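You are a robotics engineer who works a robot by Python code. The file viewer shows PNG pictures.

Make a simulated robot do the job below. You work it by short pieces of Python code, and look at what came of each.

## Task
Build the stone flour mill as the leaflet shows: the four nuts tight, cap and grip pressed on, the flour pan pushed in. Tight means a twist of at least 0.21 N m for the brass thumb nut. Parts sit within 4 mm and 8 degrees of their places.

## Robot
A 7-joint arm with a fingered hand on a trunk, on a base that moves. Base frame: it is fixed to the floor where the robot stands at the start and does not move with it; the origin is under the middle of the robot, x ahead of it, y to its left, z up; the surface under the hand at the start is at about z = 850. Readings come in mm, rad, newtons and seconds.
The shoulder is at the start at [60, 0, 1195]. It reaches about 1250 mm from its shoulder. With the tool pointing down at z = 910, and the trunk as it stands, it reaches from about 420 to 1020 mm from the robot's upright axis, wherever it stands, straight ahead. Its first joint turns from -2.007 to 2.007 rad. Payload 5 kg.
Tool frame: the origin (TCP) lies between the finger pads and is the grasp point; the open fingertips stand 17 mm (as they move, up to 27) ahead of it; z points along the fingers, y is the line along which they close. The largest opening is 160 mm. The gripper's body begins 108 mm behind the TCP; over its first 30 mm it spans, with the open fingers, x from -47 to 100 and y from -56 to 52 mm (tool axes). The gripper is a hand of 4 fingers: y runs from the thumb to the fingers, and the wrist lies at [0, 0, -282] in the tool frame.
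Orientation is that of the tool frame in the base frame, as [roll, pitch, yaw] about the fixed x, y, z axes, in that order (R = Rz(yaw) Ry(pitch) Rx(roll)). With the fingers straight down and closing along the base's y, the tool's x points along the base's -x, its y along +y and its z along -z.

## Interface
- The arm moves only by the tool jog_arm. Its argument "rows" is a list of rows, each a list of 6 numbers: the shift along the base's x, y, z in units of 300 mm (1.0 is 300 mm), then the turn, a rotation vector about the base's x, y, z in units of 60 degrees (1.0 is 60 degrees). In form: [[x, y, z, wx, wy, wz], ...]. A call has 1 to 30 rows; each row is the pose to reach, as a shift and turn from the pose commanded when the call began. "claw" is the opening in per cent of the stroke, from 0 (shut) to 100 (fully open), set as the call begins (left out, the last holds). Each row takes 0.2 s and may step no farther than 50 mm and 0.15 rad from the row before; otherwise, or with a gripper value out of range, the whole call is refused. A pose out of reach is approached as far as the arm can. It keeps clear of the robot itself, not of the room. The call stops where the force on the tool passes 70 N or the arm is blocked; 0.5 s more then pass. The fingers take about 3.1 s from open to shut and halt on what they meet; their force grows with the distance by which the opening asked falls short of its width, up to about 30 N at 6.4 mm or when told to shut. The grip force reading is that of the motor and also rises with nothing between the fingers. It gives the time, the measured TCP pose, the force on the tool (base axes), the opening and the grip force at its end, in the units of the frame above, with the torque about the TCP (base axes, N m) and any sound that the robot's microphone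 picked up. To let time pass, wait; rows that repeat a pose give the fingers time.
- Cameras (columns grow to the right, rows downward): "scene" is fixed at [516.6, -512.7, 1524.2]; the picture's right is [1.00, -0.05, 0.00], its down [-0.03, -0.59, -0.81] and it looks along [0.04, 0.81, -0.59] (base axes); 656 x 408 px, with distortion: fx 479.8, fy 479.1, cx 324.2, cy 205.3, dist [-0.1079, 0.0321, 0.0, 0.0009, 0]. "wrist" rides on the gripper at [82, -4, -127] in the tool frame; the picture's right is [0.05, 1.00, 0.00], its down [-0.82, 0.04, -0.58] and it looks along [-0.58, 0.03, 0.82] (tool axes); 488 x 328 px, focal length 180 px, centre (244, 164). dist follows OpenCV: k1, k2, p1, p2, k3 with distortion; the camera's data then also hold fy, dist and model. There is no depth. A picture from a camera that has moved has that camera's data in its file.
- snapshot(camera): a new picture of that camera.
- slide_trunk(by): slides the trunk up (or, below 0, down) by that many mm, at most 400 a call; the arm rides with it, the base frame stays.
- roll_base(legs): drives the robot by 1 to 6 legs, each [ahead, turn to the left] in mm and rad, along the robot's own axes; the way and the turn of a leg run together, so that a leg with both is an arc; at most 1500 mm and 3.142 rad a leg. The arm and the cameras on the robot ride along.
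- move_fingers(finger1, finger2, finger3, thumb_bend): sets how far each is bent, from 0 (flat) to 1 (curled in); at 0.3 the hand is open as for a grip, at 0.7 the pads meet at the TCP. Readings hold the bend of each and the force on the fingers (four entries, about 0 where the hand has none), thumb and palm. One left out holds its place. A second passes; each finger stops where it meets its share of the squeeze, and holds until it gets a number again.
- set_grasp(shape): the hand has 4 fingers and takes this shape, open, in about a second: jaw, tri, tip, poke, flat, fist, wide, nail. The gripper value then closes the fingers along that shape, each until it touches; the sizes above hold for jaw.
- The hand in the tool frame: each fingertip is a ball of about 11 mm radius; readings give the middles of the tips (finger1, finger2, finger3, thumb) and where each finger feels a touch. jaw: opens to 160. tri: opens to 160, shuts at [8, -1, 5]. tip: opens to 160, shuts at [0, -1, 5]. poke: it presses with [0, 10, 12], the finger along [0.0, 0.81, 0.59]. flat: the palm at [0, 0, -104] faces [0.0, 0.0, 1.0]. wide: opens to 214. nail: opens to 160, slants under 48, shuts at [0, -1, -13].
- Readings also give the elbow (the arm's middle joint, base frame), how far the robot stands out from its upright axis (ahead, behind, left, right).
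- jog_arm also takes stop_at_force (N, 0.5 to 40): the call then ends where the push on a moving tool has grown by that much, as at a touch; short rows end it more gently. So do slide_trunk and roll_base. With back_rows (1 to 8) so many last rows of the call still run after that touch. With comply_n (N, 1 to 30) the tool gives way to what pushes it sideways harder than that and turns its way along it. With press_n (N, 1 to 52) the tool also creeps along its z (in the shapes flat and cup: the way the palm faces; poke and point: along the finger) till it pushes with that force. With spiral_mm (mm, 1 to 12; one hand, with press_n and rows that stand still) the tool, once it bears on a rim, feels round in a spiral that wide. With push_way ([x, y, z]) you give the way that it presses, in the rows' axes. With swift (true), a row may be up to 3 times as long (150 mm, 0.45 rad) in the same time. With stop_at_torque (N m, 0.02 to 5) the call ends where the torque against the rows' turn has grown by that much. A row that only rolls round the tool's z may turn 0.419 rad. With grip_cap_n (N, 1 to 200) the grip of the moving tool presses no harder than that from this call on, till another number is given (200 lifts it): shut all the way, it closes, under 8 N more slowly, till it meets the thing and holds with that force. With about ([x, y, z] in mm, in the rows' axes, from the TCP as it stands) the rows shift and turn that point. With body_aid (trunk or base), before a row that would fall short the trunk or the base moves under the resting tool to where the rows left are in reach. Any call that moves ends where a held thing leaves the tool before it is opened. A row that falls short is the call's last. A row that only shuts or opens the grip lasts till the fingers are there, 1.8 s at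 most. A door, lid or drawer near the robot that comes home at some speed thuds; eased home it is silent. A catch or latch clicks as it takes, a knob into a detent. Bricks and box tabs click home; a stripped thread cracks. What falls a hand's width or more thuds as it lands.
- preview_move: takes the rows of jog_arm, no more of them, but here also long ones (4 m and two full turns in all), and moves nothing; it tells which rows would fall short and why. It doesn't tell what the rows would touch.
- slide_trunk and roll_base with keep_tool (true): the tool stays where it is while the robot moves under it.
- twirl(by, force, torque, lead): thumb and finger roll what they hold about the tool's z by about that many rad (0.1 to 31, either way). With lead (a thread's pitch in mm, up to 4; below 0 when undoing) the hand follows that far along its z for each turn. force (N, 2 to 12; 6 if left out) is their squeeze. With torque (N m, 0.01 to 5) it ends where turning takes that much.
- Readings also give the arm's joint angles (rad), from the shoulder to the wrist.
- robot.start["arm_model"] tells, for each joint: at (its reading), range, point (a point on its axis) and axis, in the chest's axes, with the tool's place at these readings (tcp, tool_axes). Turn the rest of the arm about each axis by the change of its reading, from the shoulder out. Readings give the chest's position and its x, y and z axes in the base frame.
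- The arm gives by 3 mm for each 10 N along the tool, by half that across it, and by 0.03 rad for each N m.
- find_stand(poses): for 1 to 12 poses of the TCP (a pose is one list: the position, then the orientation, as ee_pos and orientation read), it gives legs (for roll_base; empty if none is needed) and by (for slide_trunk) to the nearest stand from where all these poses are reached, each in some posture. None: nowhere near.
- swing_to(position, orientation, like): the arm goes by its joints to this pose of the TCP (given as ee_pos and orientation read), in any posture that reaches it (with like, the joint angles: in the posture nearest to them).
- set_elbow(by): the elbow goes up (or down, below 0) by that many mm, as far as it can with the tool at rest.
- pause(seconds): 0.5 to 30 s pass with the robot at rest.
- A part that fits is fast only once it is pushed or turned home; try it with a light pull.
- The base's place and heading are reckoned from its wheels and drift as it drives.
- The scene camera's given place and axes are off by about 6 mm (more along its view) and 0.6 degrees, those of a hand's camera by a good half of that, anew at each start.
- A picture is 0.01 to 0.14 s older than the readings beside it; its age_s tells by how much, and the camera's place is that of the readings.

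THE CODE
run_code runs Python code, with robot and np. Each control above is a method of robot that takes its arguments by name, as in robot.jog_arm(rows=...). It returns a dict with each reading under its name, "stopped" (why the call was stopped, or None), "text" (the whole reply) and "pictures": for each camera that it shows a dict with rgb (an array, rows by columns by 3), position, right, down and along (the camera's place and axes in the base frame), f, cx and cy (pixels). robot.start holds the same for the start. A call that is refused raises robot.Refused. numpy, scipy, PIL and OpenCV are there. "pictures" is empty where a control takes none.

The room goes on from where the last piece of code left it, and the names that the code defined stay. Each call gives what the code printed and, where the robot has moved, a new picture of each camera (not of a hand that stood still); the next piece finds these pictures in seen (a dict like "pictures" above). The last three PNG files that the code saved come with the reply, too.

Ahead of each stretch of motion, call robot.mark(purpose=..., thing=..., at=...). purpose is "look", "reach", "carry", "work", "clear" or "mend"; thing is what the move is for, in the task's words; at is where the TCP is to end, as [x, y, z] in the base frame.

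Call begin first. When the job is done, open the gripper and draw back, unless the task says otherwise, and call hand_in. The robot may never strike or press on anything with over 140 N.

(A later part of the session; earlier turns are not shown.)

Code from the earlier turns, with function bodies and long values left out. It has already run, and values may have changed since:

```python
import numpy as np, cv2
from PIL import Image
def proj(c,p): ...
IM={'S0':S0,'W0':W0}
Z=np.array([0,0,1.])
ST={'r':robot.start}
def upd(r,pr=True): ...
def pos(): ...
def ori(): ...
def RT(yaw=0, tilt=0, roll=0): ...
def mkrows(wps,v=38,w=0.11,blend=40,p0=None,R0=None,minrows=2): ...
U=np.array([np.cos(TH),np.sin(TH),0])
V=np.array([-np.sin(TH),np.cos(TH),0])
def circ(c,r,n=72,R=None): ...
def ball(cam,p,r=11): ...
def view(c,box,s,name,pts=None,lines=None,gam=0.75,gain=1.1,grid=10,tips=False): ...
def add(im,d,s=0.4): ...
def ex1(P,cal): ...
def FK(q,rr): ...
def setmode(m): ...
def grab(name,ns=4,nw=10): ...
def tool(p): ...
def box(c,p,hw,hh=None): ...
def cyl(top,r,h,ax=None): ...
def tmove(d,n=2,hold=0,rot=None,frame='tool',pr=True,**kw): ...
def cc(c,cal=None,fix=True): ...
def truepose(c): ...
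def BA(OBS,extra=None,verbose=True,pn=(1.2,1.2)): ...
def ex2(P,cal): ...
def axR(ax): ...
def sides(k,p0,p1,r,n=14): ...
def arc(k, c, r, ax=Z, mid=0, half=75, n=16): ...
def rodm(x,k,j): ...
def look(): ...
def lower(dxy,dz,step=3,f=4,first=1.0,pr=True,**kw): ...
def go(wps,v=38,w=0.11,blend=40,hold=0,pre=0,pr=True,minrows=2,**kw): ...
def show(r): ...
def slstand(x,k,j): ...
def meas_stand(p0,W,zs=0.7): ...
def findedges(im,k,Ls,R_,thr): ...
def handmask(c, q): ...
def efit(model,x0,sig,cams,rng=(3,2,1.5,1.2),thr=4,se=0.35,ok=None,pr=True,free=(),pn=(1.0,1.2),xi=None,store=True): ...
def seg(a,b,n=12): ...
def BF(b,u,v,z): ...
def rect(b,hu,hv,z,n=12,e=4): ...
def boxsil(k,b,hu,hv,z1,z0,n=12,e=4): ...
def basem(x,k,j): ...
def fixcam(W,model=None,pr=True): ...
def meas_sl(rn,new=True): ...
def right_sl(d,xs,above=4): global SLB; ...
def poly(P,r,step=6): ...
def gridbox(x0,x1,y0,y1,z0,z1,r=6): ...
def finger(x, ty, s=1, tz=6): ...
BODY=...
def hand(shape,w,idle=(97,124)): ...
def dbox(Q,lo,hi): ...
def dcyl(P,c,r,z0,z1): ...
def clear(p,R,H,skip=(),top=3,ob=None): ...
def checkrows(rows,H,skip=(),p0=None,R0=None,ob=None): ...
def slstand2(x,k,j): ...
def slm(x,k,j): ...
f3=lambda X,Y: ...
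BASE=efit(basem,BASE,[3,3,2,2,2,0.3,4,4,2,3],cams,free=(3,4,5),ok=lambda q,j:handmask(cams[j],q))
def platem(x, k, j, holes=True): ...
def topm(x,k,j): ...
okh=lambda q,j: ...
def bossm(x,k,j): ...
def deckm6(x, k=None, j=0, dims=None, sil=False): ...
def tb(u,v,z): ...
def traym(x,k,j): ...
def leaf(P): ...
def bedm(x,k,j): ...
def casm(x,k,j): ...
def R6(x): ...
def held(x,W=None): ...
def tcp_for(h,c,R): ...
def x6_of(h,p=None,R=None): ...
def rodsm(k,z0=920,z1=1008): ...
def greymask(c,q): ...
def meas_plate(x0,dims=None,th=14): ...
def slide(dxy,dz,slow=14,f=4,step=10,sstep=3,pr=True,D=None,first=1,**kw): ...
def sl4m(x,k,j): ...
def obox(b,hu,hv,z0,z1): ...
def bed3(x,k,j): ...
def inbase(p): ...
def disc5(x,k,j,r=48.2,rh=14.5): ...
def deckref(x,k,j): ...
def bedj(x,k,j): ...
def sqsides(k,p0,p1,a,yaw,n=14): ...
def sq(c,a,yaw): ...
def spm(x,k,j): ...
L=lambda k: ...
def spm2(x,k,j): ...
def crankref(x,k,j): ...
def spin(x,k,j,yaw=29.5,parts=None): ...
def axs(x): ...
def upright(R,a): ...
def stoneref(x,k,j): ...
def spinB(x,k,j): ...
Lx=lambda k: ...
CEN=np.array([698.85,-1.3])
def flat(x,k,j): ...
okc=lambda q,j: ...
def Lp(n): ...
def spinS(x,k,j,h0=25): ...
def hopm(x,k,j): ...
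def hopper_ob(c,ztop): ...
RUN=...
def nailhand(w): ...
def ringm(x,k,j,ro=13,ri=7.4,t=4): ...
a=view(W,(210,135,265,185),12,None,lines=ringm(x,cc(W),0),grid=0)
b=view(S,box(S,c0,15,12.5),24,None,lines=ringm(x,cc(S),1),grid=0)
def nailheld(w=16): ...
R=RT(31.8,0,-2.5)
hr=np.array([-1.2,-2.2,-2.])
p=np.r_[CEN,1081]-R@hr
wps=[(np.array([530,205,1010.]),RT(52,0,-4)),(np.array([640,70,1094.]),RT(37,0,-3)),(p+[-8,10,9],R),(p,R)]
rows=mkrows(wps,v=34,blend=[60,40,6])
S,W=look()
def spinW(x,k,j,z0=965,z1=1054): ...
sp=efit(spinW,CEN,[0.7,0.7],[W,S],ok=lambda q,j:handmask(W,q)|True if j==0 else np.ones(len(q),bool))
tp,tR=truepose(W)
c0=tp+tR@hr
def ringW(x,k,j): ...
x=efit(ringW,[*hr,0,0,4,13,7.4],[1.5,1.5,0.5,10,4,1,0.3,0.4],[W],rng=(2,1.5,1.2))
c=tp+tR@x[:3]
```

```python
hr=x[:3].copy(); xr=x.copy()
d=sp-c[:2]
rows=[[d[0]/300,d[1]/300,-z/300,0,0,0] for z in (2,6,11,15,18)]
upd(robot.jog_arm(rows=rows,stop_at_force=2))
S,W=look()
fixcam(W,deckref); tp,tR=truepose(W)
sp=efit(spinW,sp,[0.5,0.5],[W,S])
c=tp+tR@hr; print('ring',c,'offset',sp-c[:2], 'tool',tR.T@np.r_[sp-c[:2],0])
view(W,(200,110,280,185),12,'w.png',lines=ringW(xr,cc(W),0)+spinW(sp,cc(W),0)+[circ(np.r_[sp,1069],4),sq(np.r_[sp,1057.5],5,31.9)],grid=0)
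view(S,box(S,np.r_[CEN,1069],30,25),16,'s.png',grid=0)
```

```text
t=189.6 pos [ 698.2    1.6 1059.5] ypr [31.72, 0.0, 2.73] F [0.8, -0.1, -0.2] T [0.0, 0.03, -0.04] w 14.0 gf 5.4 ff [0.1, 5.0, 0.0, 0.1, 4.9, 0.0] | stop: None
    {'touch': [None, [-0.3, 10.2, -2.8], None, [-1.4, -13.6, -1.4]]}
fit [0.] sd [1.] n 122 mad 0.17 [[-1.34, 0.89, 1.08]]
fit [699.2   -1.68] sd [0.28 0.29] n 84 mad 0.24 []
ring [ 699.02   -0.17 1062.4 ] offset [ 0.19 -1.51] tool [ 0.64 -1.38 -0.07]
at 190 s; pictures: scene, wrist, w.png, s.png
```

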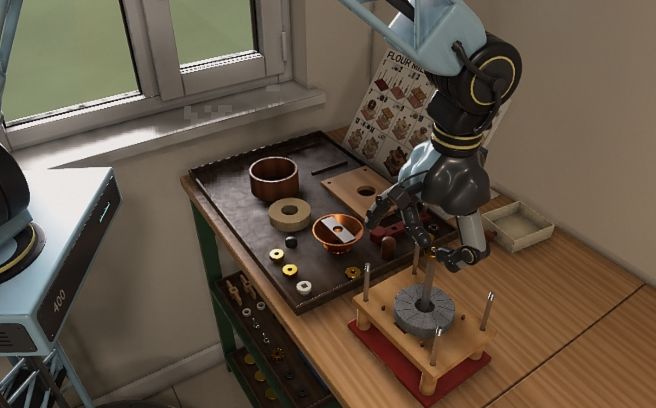

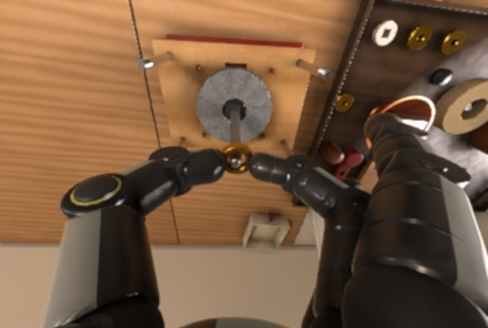

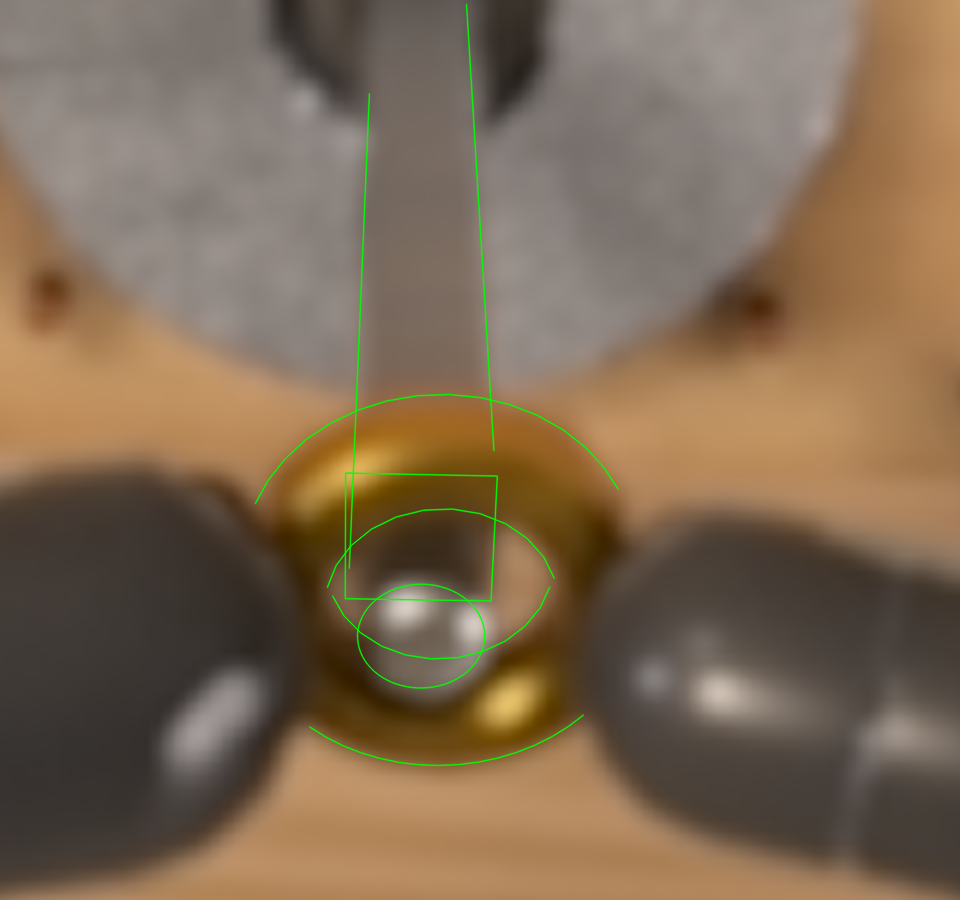

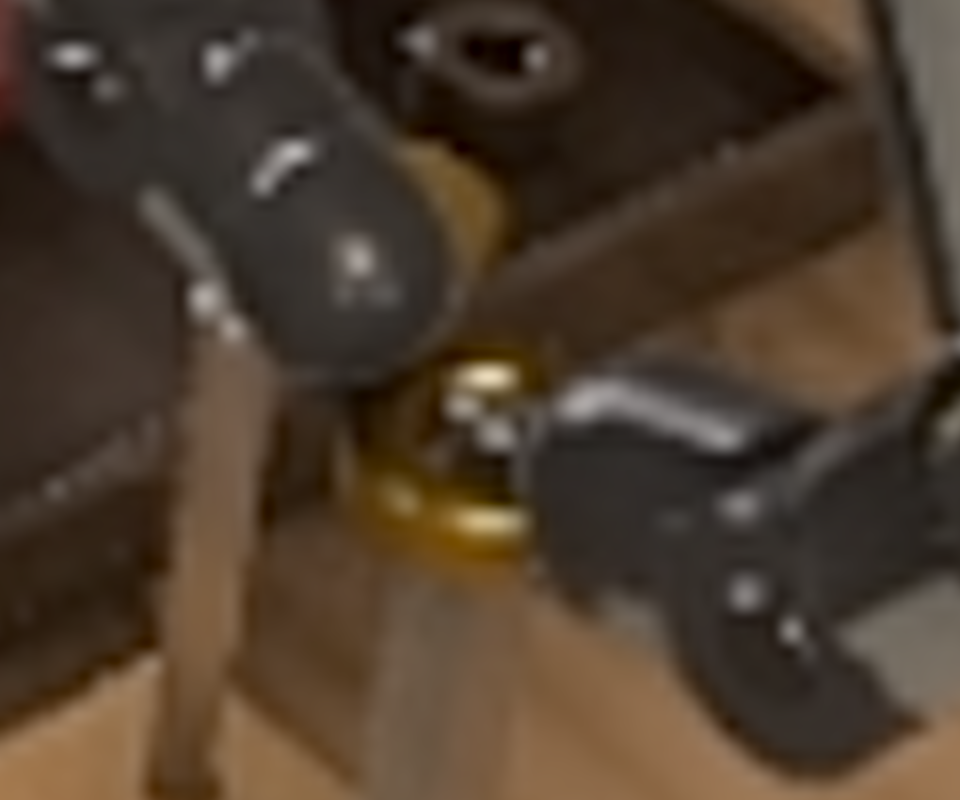

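```python
slide((0.4,-0.75),87,slow=14,f=2.5,step=10,sstep=3)
S,W=look()
view(W,(160,90,320,230),6,'w.png',grid=0)
view(S,(370,215,500,345),7,'s.png',grid=0)
```

```text
t=194.1 pos [698.6   0.4 974.9] ypr [31.72, 0.0, 2.73] F [0.0, -0.2, 0.4] T [0.05, -0.01, -0.02] w 14.0 gf 4.9 ff [0.1, 5.0, 0.0, 0.1, 5.0, 0.0] | stop: None
    {'touch': [None, [-1.3, 10.1, -1.7], None, [-2.0, -14.3, -1.9]]}
at 194 s; pictures: scene, wrist, w.png, s.png
```

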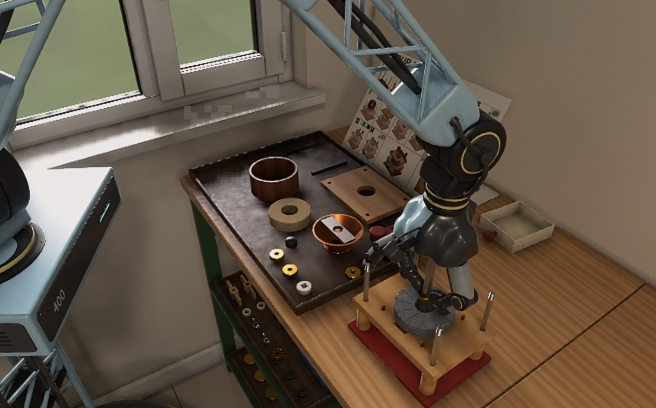

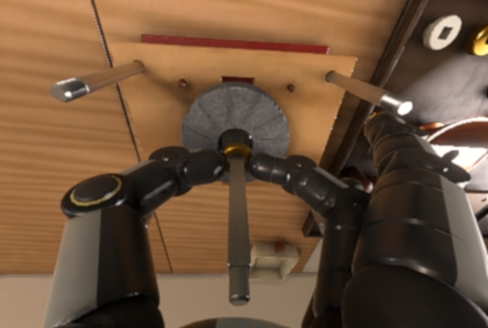

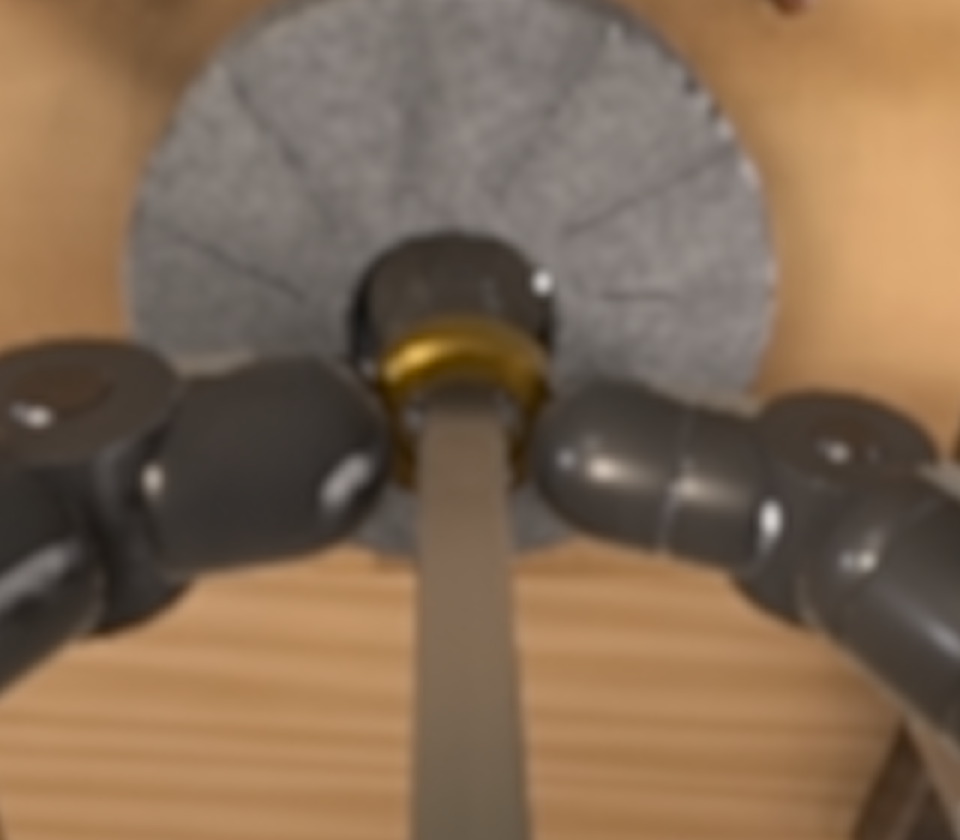

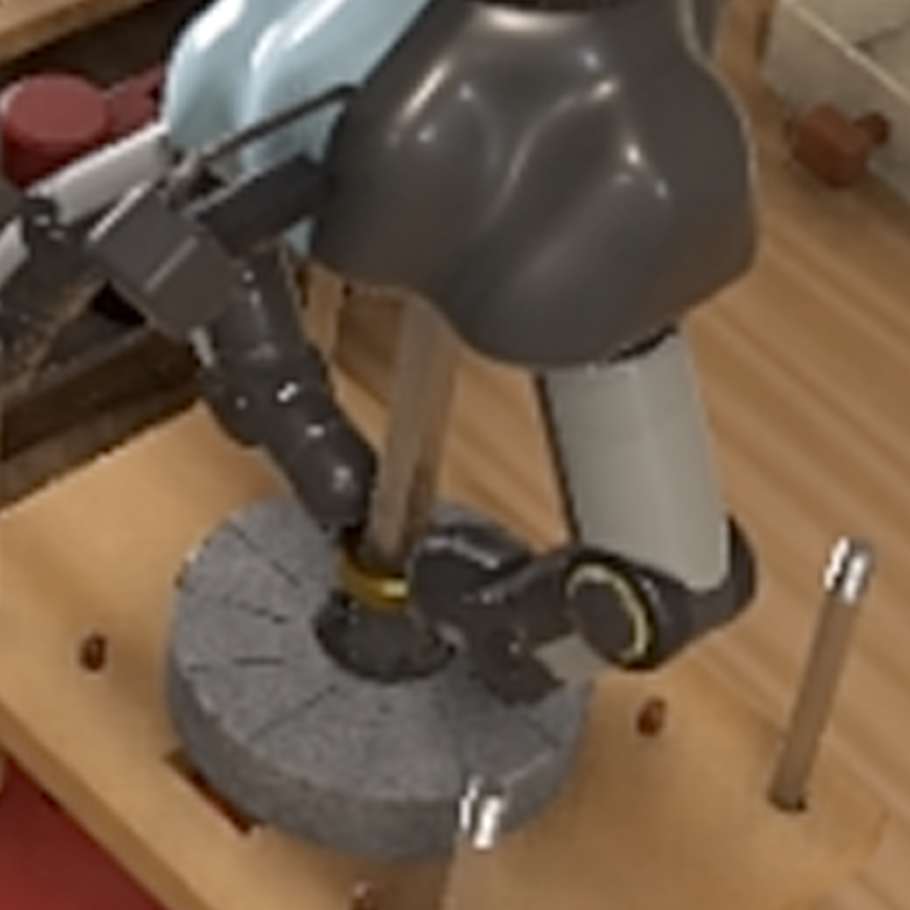

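```python
c=np.array([481.4,359.8,868.]); L=[]
for n,im in IM.items():
    if not n.startswith('W') or 'tcp' not in im: continue
    k=cc(im); d=k['position']-c
    if (c-k['position'])@k['along']<20: continue
    q=proj(k,c)
    if 5<q[0]<483 and 5<q[1]<323: L.append((round(np.degrees(np.arccos(d[2]/np.linalg.norm(d))),1),round(np.linalg.norm(d)),n,q.round()))
L.sort(key=lambda t:t[0]); print(L[:10])
def rectify(c,cen,z,hw=30,s=6,gam=0.55):
    g=(np.arange(int(2*hw*s))+0.5)/s-hw; uu,vv=np.meshgrid(-g,-g,indexing='ij')
    P=np.r_[cen[:2],z]+uu.reshape(-1,1)*U+vv.reshape(-1,1)*V
    q=proj(cc(c),P).reshape(len(g),len(g),2).astype(np.float32)
    o=cv2.remap(c['rgb'].astype(np.float32),q[...,0],q[...,1],cv2.INTER_CUBIC)
    return (255*np.clip(o/255,0,1)**gam).astype(np.uint8)
Image.fromarray(np.hstack([rectify(IM[l[2]],c,866) for l in L[:4]])).save('w.png'); print(RUN)
```

```text
[(np.float64(22.0), 372, 'W0', array([194., 102.])), (np.float64(22.0), 372, 'W1', array([194., 102.])), (np.float64(38.3), 289, 'W2', array([222., 170.])), (np.float64(38.3), 290, 'W3', array([222., 170.])), (np.float64(38.3), 249, 'W9', array([97., 81.])), (np.float64(41.7), 259, 'W14', array([33.,  7.])), (np.float64(43.7), 221, 'W10', array([70., 89.])), (np.float64(46.5), 470, 'W6', array([461.,  60.])), (np.float64(46.8), 236, 'W4', array([215., 197.])), (np.float64(47.6), 236, 'W5', array([218., 200.]))]
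[481.44 359.82 885.49  48.1   18.53]
at 194 s; pictures: w.png
```

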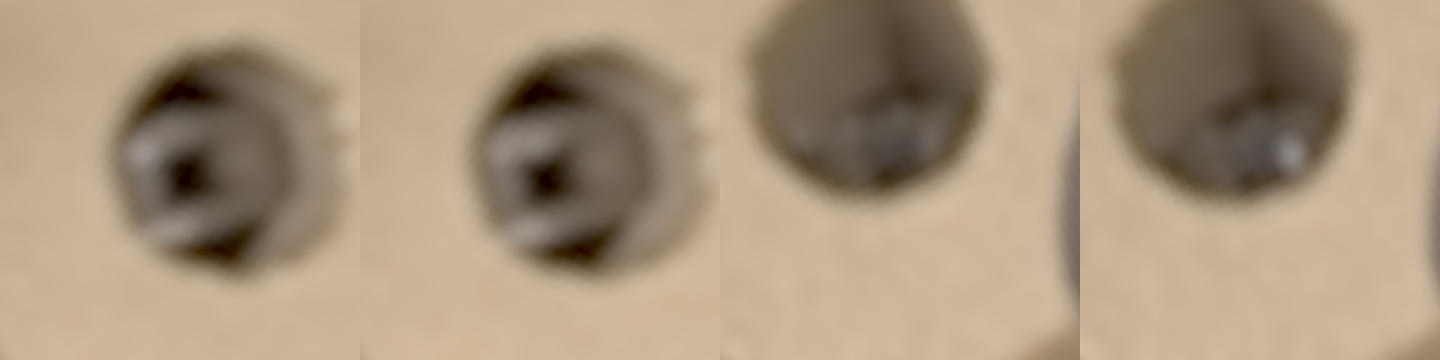

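```python
robot.mark(purpose='clear',thing='brass ring',at=[698,0,1090])
upd(robot.jog_arm(rows=[[0,0,z/300,0,0,0] for z in (-2,-2,4,20,48,80,106,116)],claw=27,grip_cap_n=30))
S,W=look()
view(W,(180,55,300,175),8,'w.png',grid=0)
view(S,(380,240,480,345),9,'s.png',grid=0)
```

```text
t=196.2 pos [ 699.3   -0.9 1089. ] ypr [31.72, 0.0, 2.73] F [0.1, -0.2, 0.7] T [-0.03, 0.01, 0.0] w 42.5 gf 0.1 ff [0.1, 0.0, 0.0, 0.0, 0.1, 0.1] | stop: None
at 196 s; pictures: scene, wrist, w.png, s.png
```

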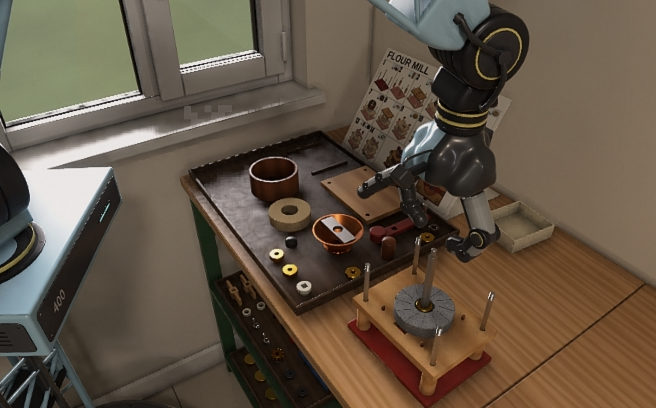

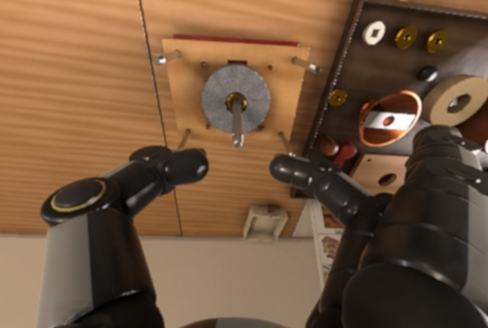

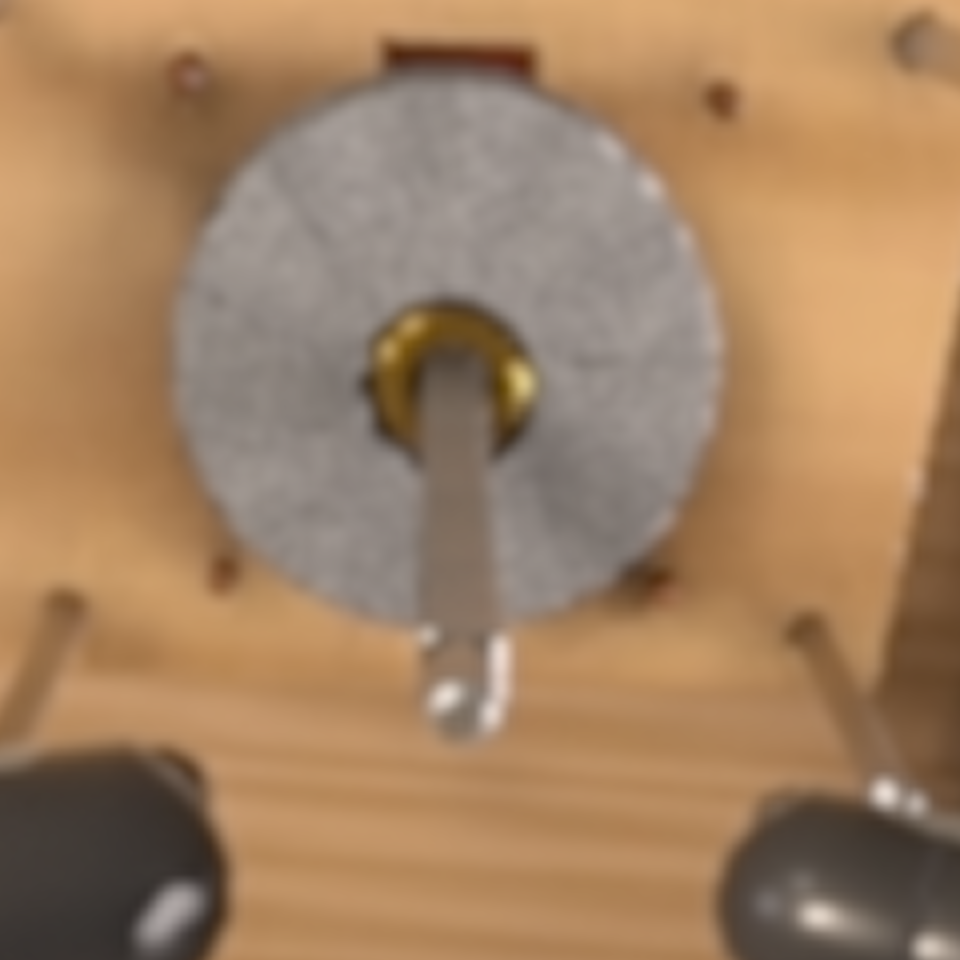

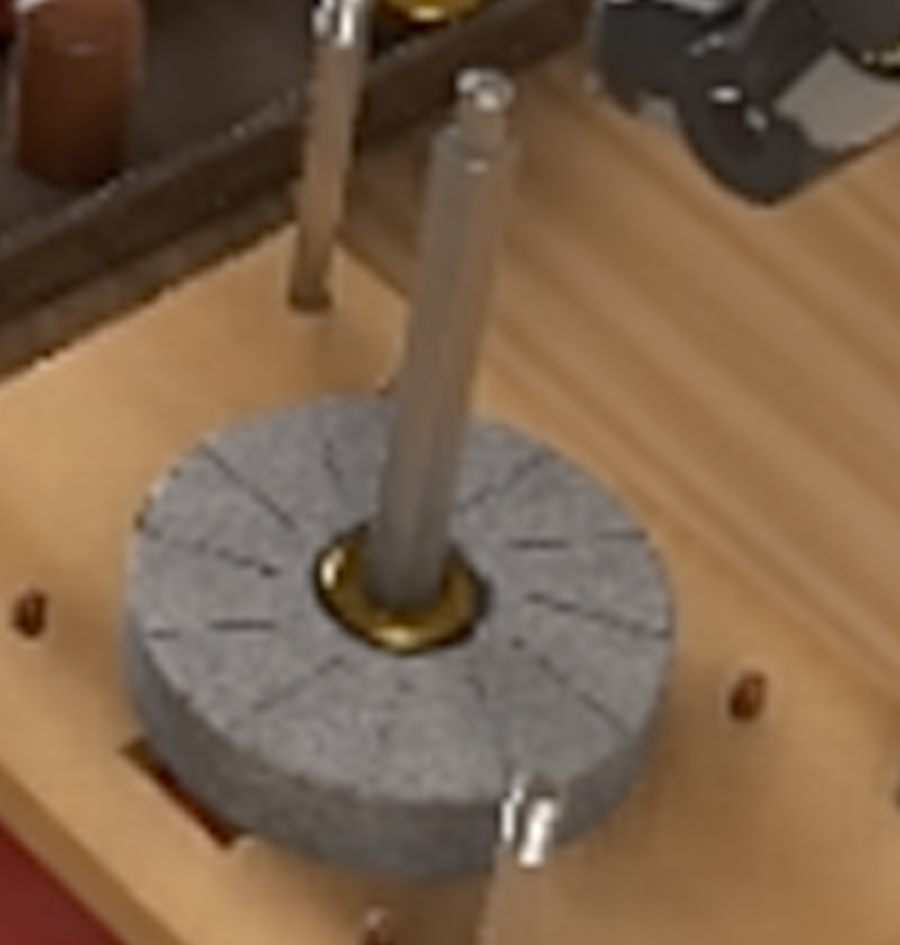

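```python
S,W=grab('R5',12,20)
fixcam(W,deckref)
st=efit(lambda x,k,j:[arc(k,x[:3],48.2,Z,180,100,30),arc(k,x[:3],48.2,Z,0,70,24)],[*BASE[:2],950.4],[2,2,0.5],[W,S])
sp=efit(spinW,sp,[0.7,0.7],[W,S])
cen=np.r_[CEN,948.5]
Ls=lambda k:[circ(cen+Z*2.5,13),circ(np.r_[st[:2],950.4],14.5)]
a=view(W,box(W,cen,18,16),20,None,grid=0); b=view(S,box(S,cen,15,13.4),24,None,grid=0)
a2=view(W,box(W,cen,18,16),20,None,lines=Ls(0),grid=0); b2=view(S,box(S,cen,15,13.4),24,None,lines=Ls(0),grid=0)
h=min(a.shape[0],b.shape[0]); Image.fromarray(np.vstack([np.hstack([a[:h],b[:h]]),np.hstack([a2[:h],b2[:h]])])).save('w.png')
```

```text
fit [0.] sd [1.] n 141 mad 0.19 [[-1.15, 1.87, 0.7]]
fit [699.54  -0.77 950.77] sd [0.16 0.19 0.3 ] n 102 mad 0.24 []
fit [699.13  -1.91] sd [0.31 0.32] n 83 mad 0.24 []
at 196 s; pictures: w.png
```

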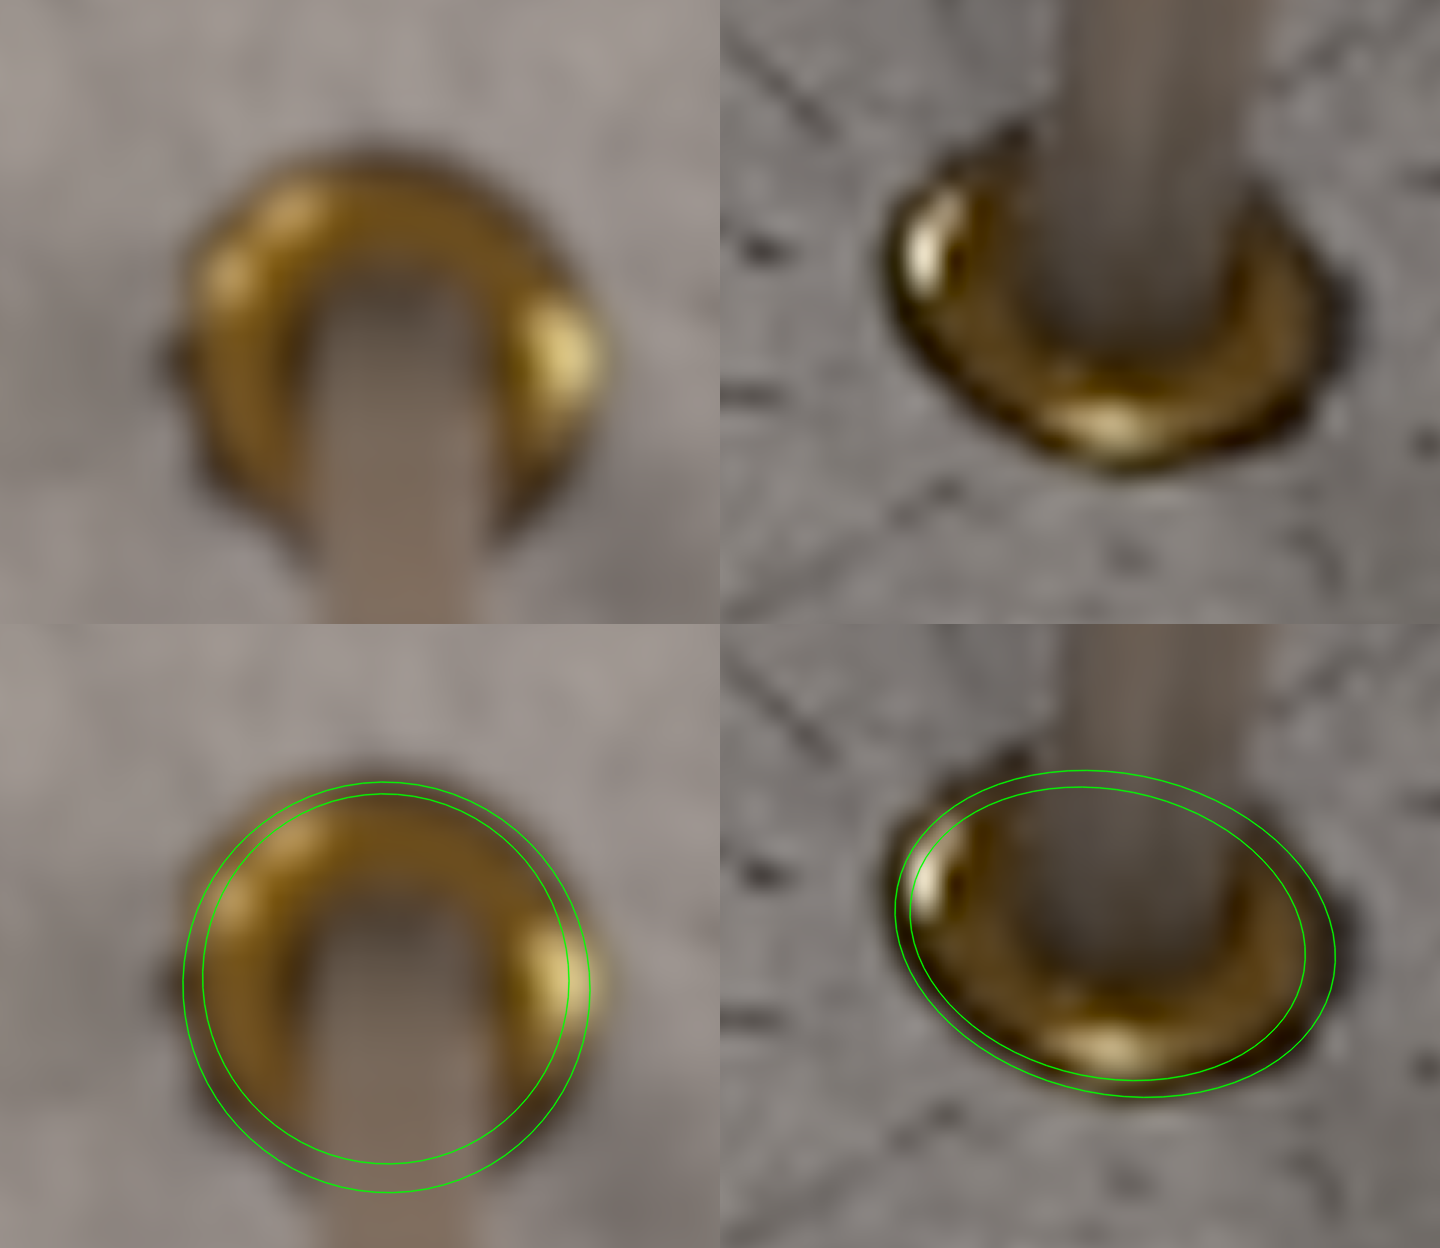

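```python
yaw=-40; dirv=np.array([np.cos(np.radians(yaw)),np.sin(np.radians(yaw)),0])
pr_=np.r_[RUN[:2],915]+28*dirv
wps=[(np.array([600,170,1070.]),RT(-5)),(pr_+28*dirv+Z*55,RT(yaw)),(pr_,RT(yaw))]
rows=mkrows(wps,v=40,w=0.12,blend=[70,40]); print(len(rows),checkrows(rows,nailhand(42)),checkrows(rows[-3:],hand('jaw',160)))
print(robot.preview_move(rows=rows)['text'][:300])
robot.mark(purpose='reach',thing='runner stone',at=[float(RUN[0]),float(RUN[1]),880])
go(wps,v=40,w=0.12,blend=[70,40])
upd(robot.set_grasp(shape='jaw'))
S,W=look()
view(W,(0,0,488,328),2,'w.png',grid=0)
Image.fromarray(rectify(W,RUN,866,hw=30,s=14)).save('r.png')
```

```text
14 [(15.0, 1, 'spindle', [0, -34, -13]), (19.5, 2, 'spindle', [0, -55, -20]), (22.4, 0, 'spindle', [0, -34, -13])] [(21.3, 2, 'top', [-30, 91, 6]), (28.3, 1, 'top', [-30, 91, 6]), (51.9, 0, 'top', [-30, 91, 6])]
every row is in reach
fingertips at the last pose, as now bent (base frame): [[558.0, 459.0, 931.0], [521.0, 368.0, 928.0], [604.0, 420.0, 931.0], [478.0, 317.0, 930.0]]
t=199.5 pos [500.9 343.3 915.6] ypr [-39.91, -0.06, -0.32] F [0.4, 1.4, -0.7] T [0.0, 0.02, 0.01] w 42.5 gf 0.0 ff [0.0, 0.1, 0.0, 0.0, 0.1, 0.0] | stop: None
t=200.4 pos [500.2 343.9 914.7] ypr [-39.91, -0.06, -0.32] F [-0.1, 0.2, 0.0] T [0.0, 0.01, 0.03] w 155.9 gf 0.0 ff [0.0, 0.0, 0.1, 0.1, 0.0, 0.0] | stop: None
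at 200 s; pictures: scene, wrist, w.png, r.png
```

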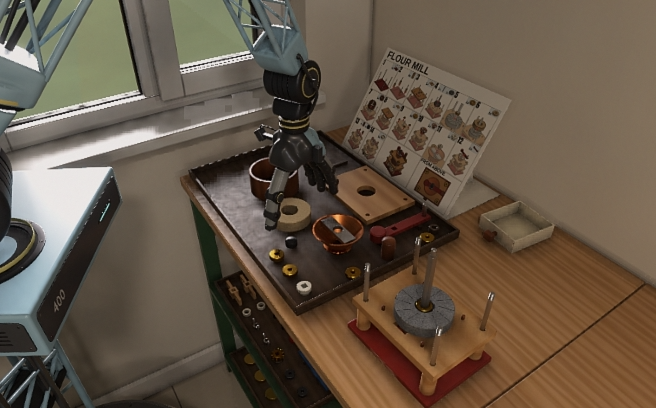

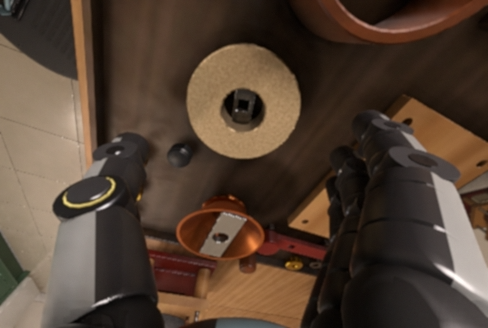

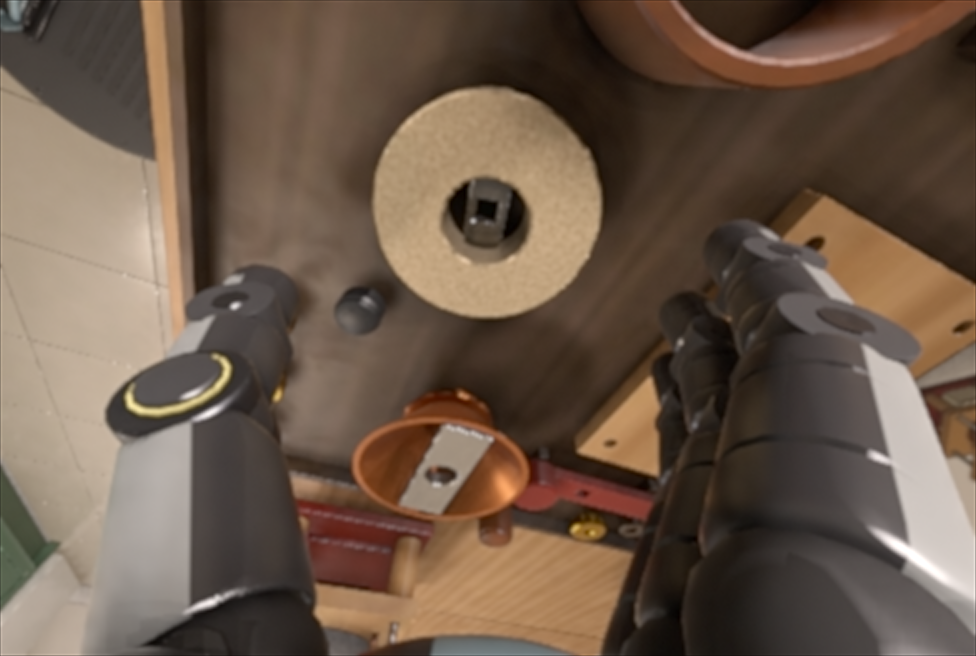

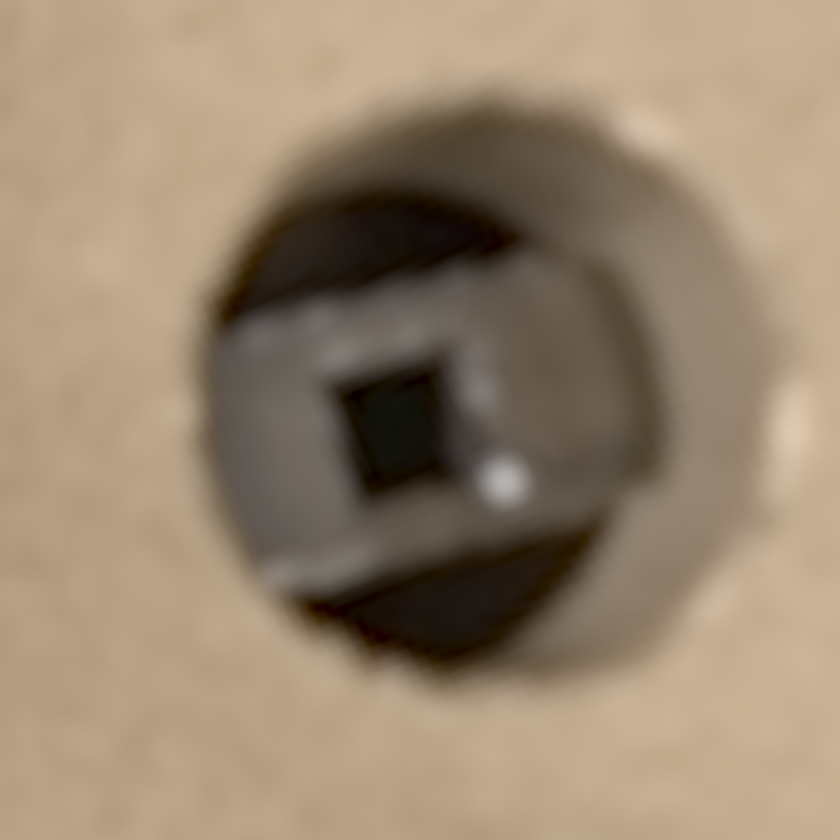

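```python
rn=efit(lambda x,k,j:[arc(k,x[:3],x[3],Z,180,110,40),arc(k,x[:3],x[3],Z,0,65,24),arc(k,x[:3],x[4],Z,0,175,30)],RUN,[2,2,1,0.1,0.5],[W])
def rynd(x,k,j):
    b=[x[0],x[1],x[2]]; z=x[3]; hw=x[4]; hh=x[5]
    # bar runs along the frame's y
    L=[seg(BF(b,s*hw,-9,z),BF(b,s*hw,10,z),18) for s in (1,-1)]
    L+=[seg(BF(b,s*hh,-2,z),BF(b,s*hh,3.5,z),6) for s in (1,-1)]+[seg(BF(b,-3.3,hh,z),BF(b,3.3,hh,z),7)]
    return L
ry=efit(rynd,[rn[0],rn[1],45.5,868,9.5,5.2],[0.7,0.7,5,3,1,0.6],[W],rng=(2,1.5,1.2))
view(W,box(W,np.r_[rn[:2],875],26,26),16,'w.png',lines=rynd(ry,0,0)+[circ(rn[:3],rn[4])],grid=0,gam=0.55)
```

```text
fit [480.41 360.66 884.06  48.05  18.71] sd [0.12 0.11 0.36 0.1  0.11] n 89 mad 0.13 []
fit [480.33 360.72  43.5  867.15   9.52   4.85] sd [0.44 0.36 0.95 1.85 0.14 0.16] n 53 mad 0.12 []
at 200 s; pictures: w.png
```

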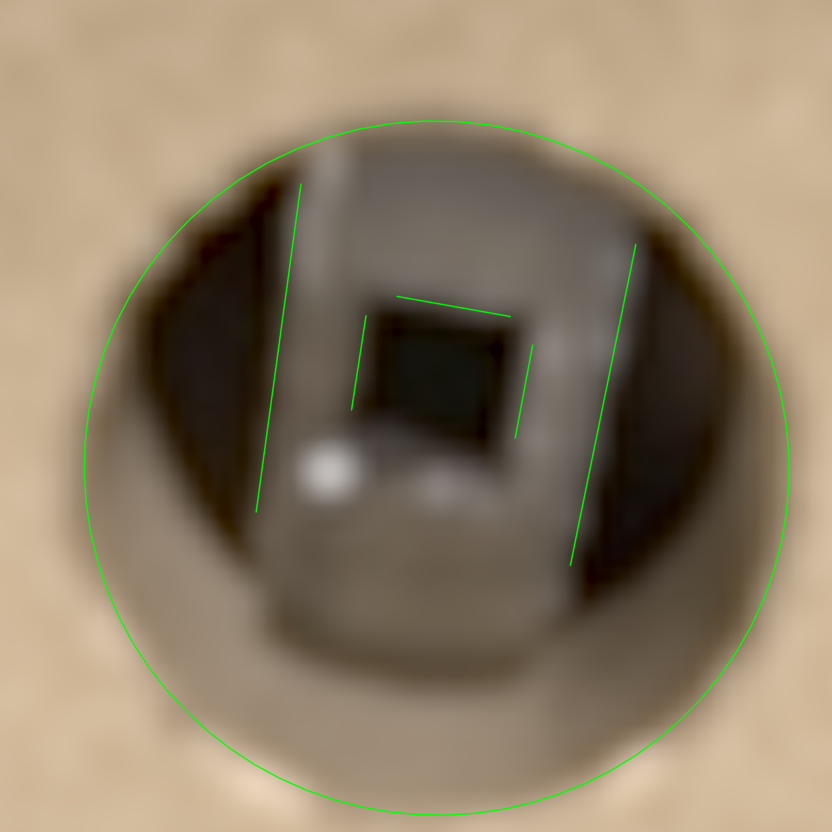

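```python
R=RT(-40); p=np.r_[rn[:2],880.5]-R@np.array([0,-1.5,0])
wps=[(np.r_[p[:2],900],R),(p,R)]
rows=mkrows(wps,v=12,blend=14); print(len(rows),checkrows(rows,hand('jaw',125),skip=('tray',)))
go(wps,v=12,blend=14,claw=74,stop_at_force=4)
S,W=look()
rn2=efit(lambda x,k,j:[arc(k,x[:3],x[3],Z,180,70,40),arc(k,x[:3],x[3],Z,0,65,24),arc(k,x[:3],x[4],Z,0,175,30)],rn,[2,2,1,0.05,0.2],[W])
print('in tool',ori().T@(rn2[:3]-pos()))
view(W,(120,80,370,260),4,'w.png',grid=0,lines=[circ(rn2[:3],48)])
```

```text
6 [(9.2, 4, 'casing', [30, 73, -32]), (9.2, 5, 'casing', [30, 73, -32]), (9.9, 3, 'casing', [30, 77, -18])]
t=202.7 pos [480.5 362.3 882.2] ypr [-39.91, 0.29, 0.03] F [0.6, -0.3, 0.0] T [-0.01, 0.03, -0.01] w 117.1 gf 0.1 ff [0.1, 0.0, 0.0, 0.1, 0.1, 0.0] | stop: None
fit [481.43 360.7  884.68  48.05  18.74] sd [0.13 0.13 0.22 0.05 0.1 ] n 87 mad 0.17 []
in tool [-1.73 -0.63 -2.49]
at 203 s; pictures: scene, wrist, w.png
```

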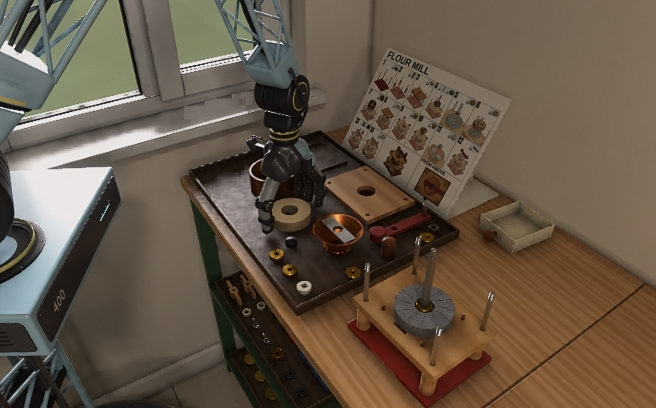

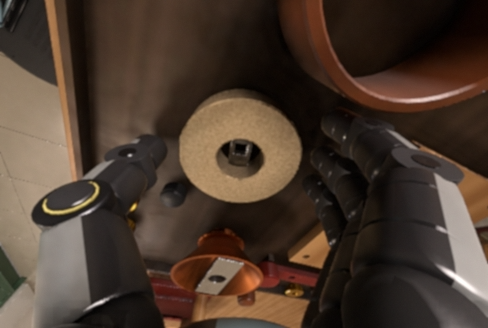

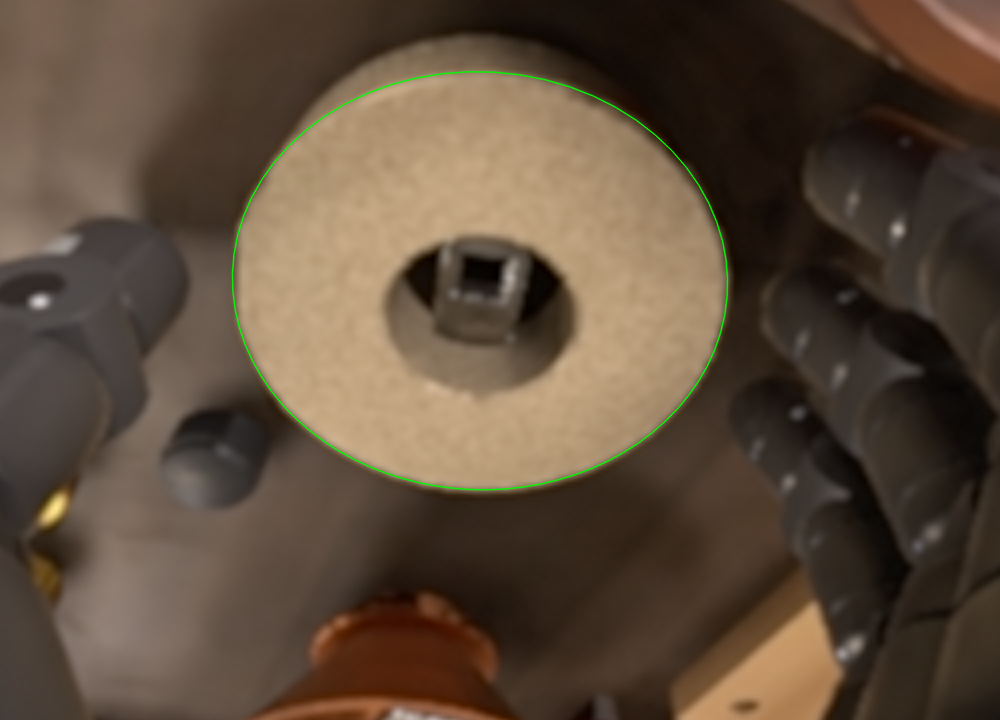

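```python
tmove([-1.5,0.7,2.2],n=1,hold=7,claw=0,grip_cap_n=30)
print(np.array(ST['r']['fingertips']).round(1))
S,W=look()
rn2=efit(lambda x,k,j:[arc(k,x[:3],x[3],Z,180,50,40),arc(k,x[:3],x[3],Z,0,65,24),arc(k,x[:3],x[4],Z,0,175,30)],rn2,[2,2,1,0.05,0.2],[W])
print('in tool',ori().T@(rn2[:3]-pos()))
view(W,(120,80,370,260),4,'w.png',grid=0,lines=[circ(rn2[:3],48)])
```

```text
t=204.8 pos [481.9 360.3 879. ] ypr [-39.91, 0.29, 0.15] F [0.09, 0.26, -0.28] T [0.07, -0.01, 0.01] w 84.5 gf 30.4 ff [2.7, 2.4, 2.1, 0.1, 8.9, 0.1] | stop: None
    {'touch': [[25.6, 41.5, 5.6], [0.0, 46.8, 6.0], [-25.0, 40.4, 7.2], [0.1, -47.6, 3.6]]}
[[ 30.2  47.5   5.8]
 [  0.1  55.8   6.3]
 [-30.5  47.3   6.9]
 [  0.3 -57.9   3.7]]
fit [480.51 359.69 884.07  48.05  18.7 ] sd [0.12 0.13 0.21 0.05 0.1 ] n 89 mad 0.19 []
in tool [ 0.7  -1.34 -5.07]
at 205 s; pictures: scene, wrist, w.png
```

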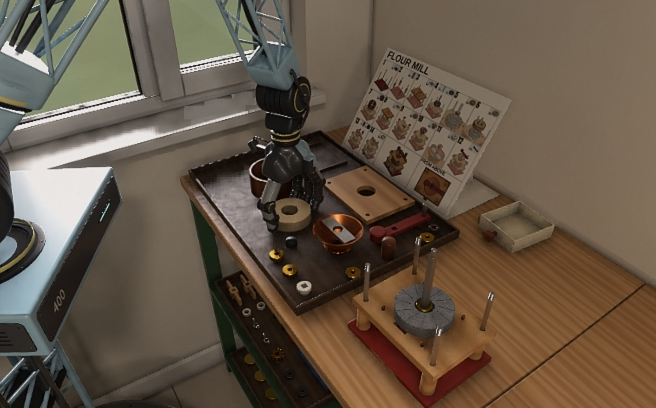

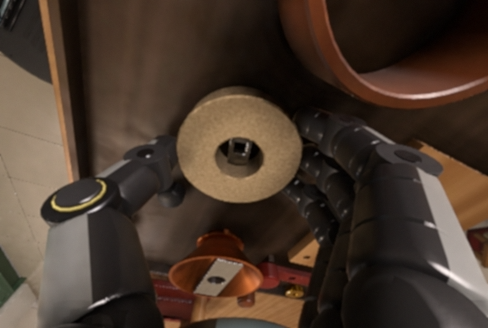

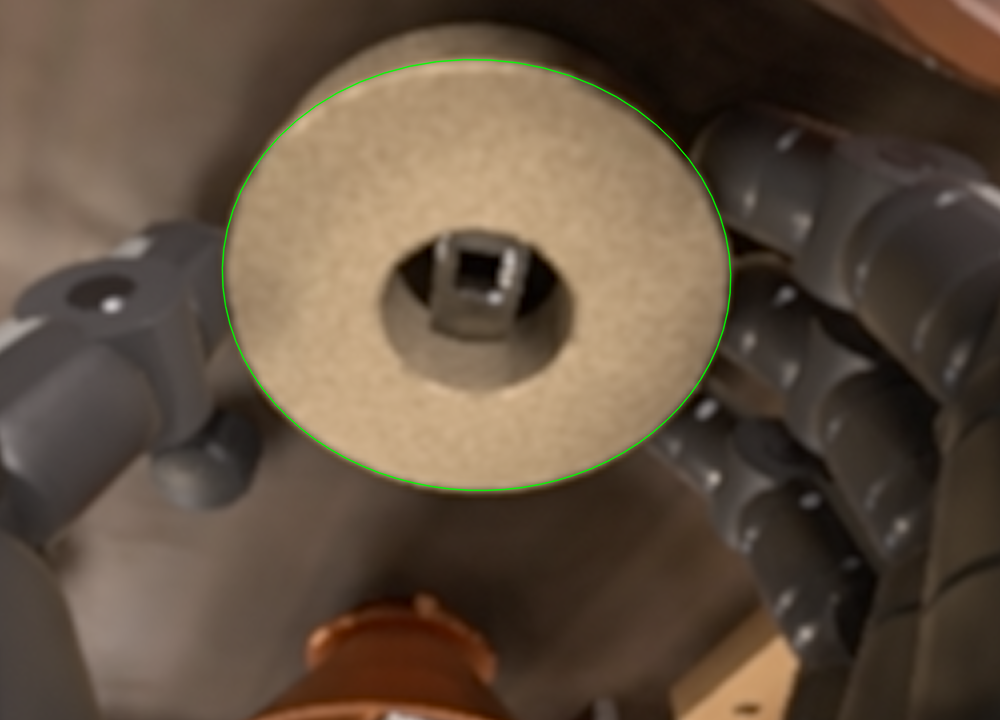

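```python
robot.mark(purpose='carry',thing='runner stone',at=[699,-1,970])
upd(robot.jog_arm(rows=[[0,0,z/300,0,0,0] for z in (1,5,13,25)]))
print(np.array(ST['r']['fingertips']).round(1))
S,W=look()
def runm(x,k,j):
    ax=np.array([x[3],x[4],100.]); return [arc(k,x[:3],48.05,ax,180,50,30),arc(k,x[:3],48.05,ax,0,80,36),arc(k,x[:3],18.7,ax,0,175,30)]
x=efit(runm,[*(pos()+ori()@[0.7,-1.3,-5]),0,0],[2,2,2,4,4],[W])
print('in tool',ori().T@(x[:3]-pos()), ori().T@np.array([x[3],x[4],100]))
view(W,(120,80,370,260),4,'w.png',grid=0,lines=runm(x,cc(W),0))
```

```text
t=206.1 pos [482.3 361.2 905.9] ypr [-39.91, 0.29, 0.15] F [-0.2, -0.8, -4.1] T [0.01, 0.01, 0.01] w 82.0 gf 30.3 ff [9.5, 9.6, 9.5, 0.1, 29.3, 0.0] | stop: None
    {'touch': [[24.5, 41.5, 5.8], [0.4, 48.3, 5.9], [-26.1, 40.0, 5.5], [0.4, -46.7, 3.9]]}
[[ 30.3  46.3   6.5]
 [  0.1  55.8   6.3]
 [-29.8  46.5   6.1]
 [  0.1 -55.7   4.1]]
fit [482.06 361.16 909.92  -2.5    1.69] sd [0.13 0.12 0.3  0.61 0.59] n 91 mad 0.14 []
in tool [ 0.18 -0.17 -4.02] [  3.5   -0.05 -99.98]
at 206 s; pictures: scene, wrist, w.png
```

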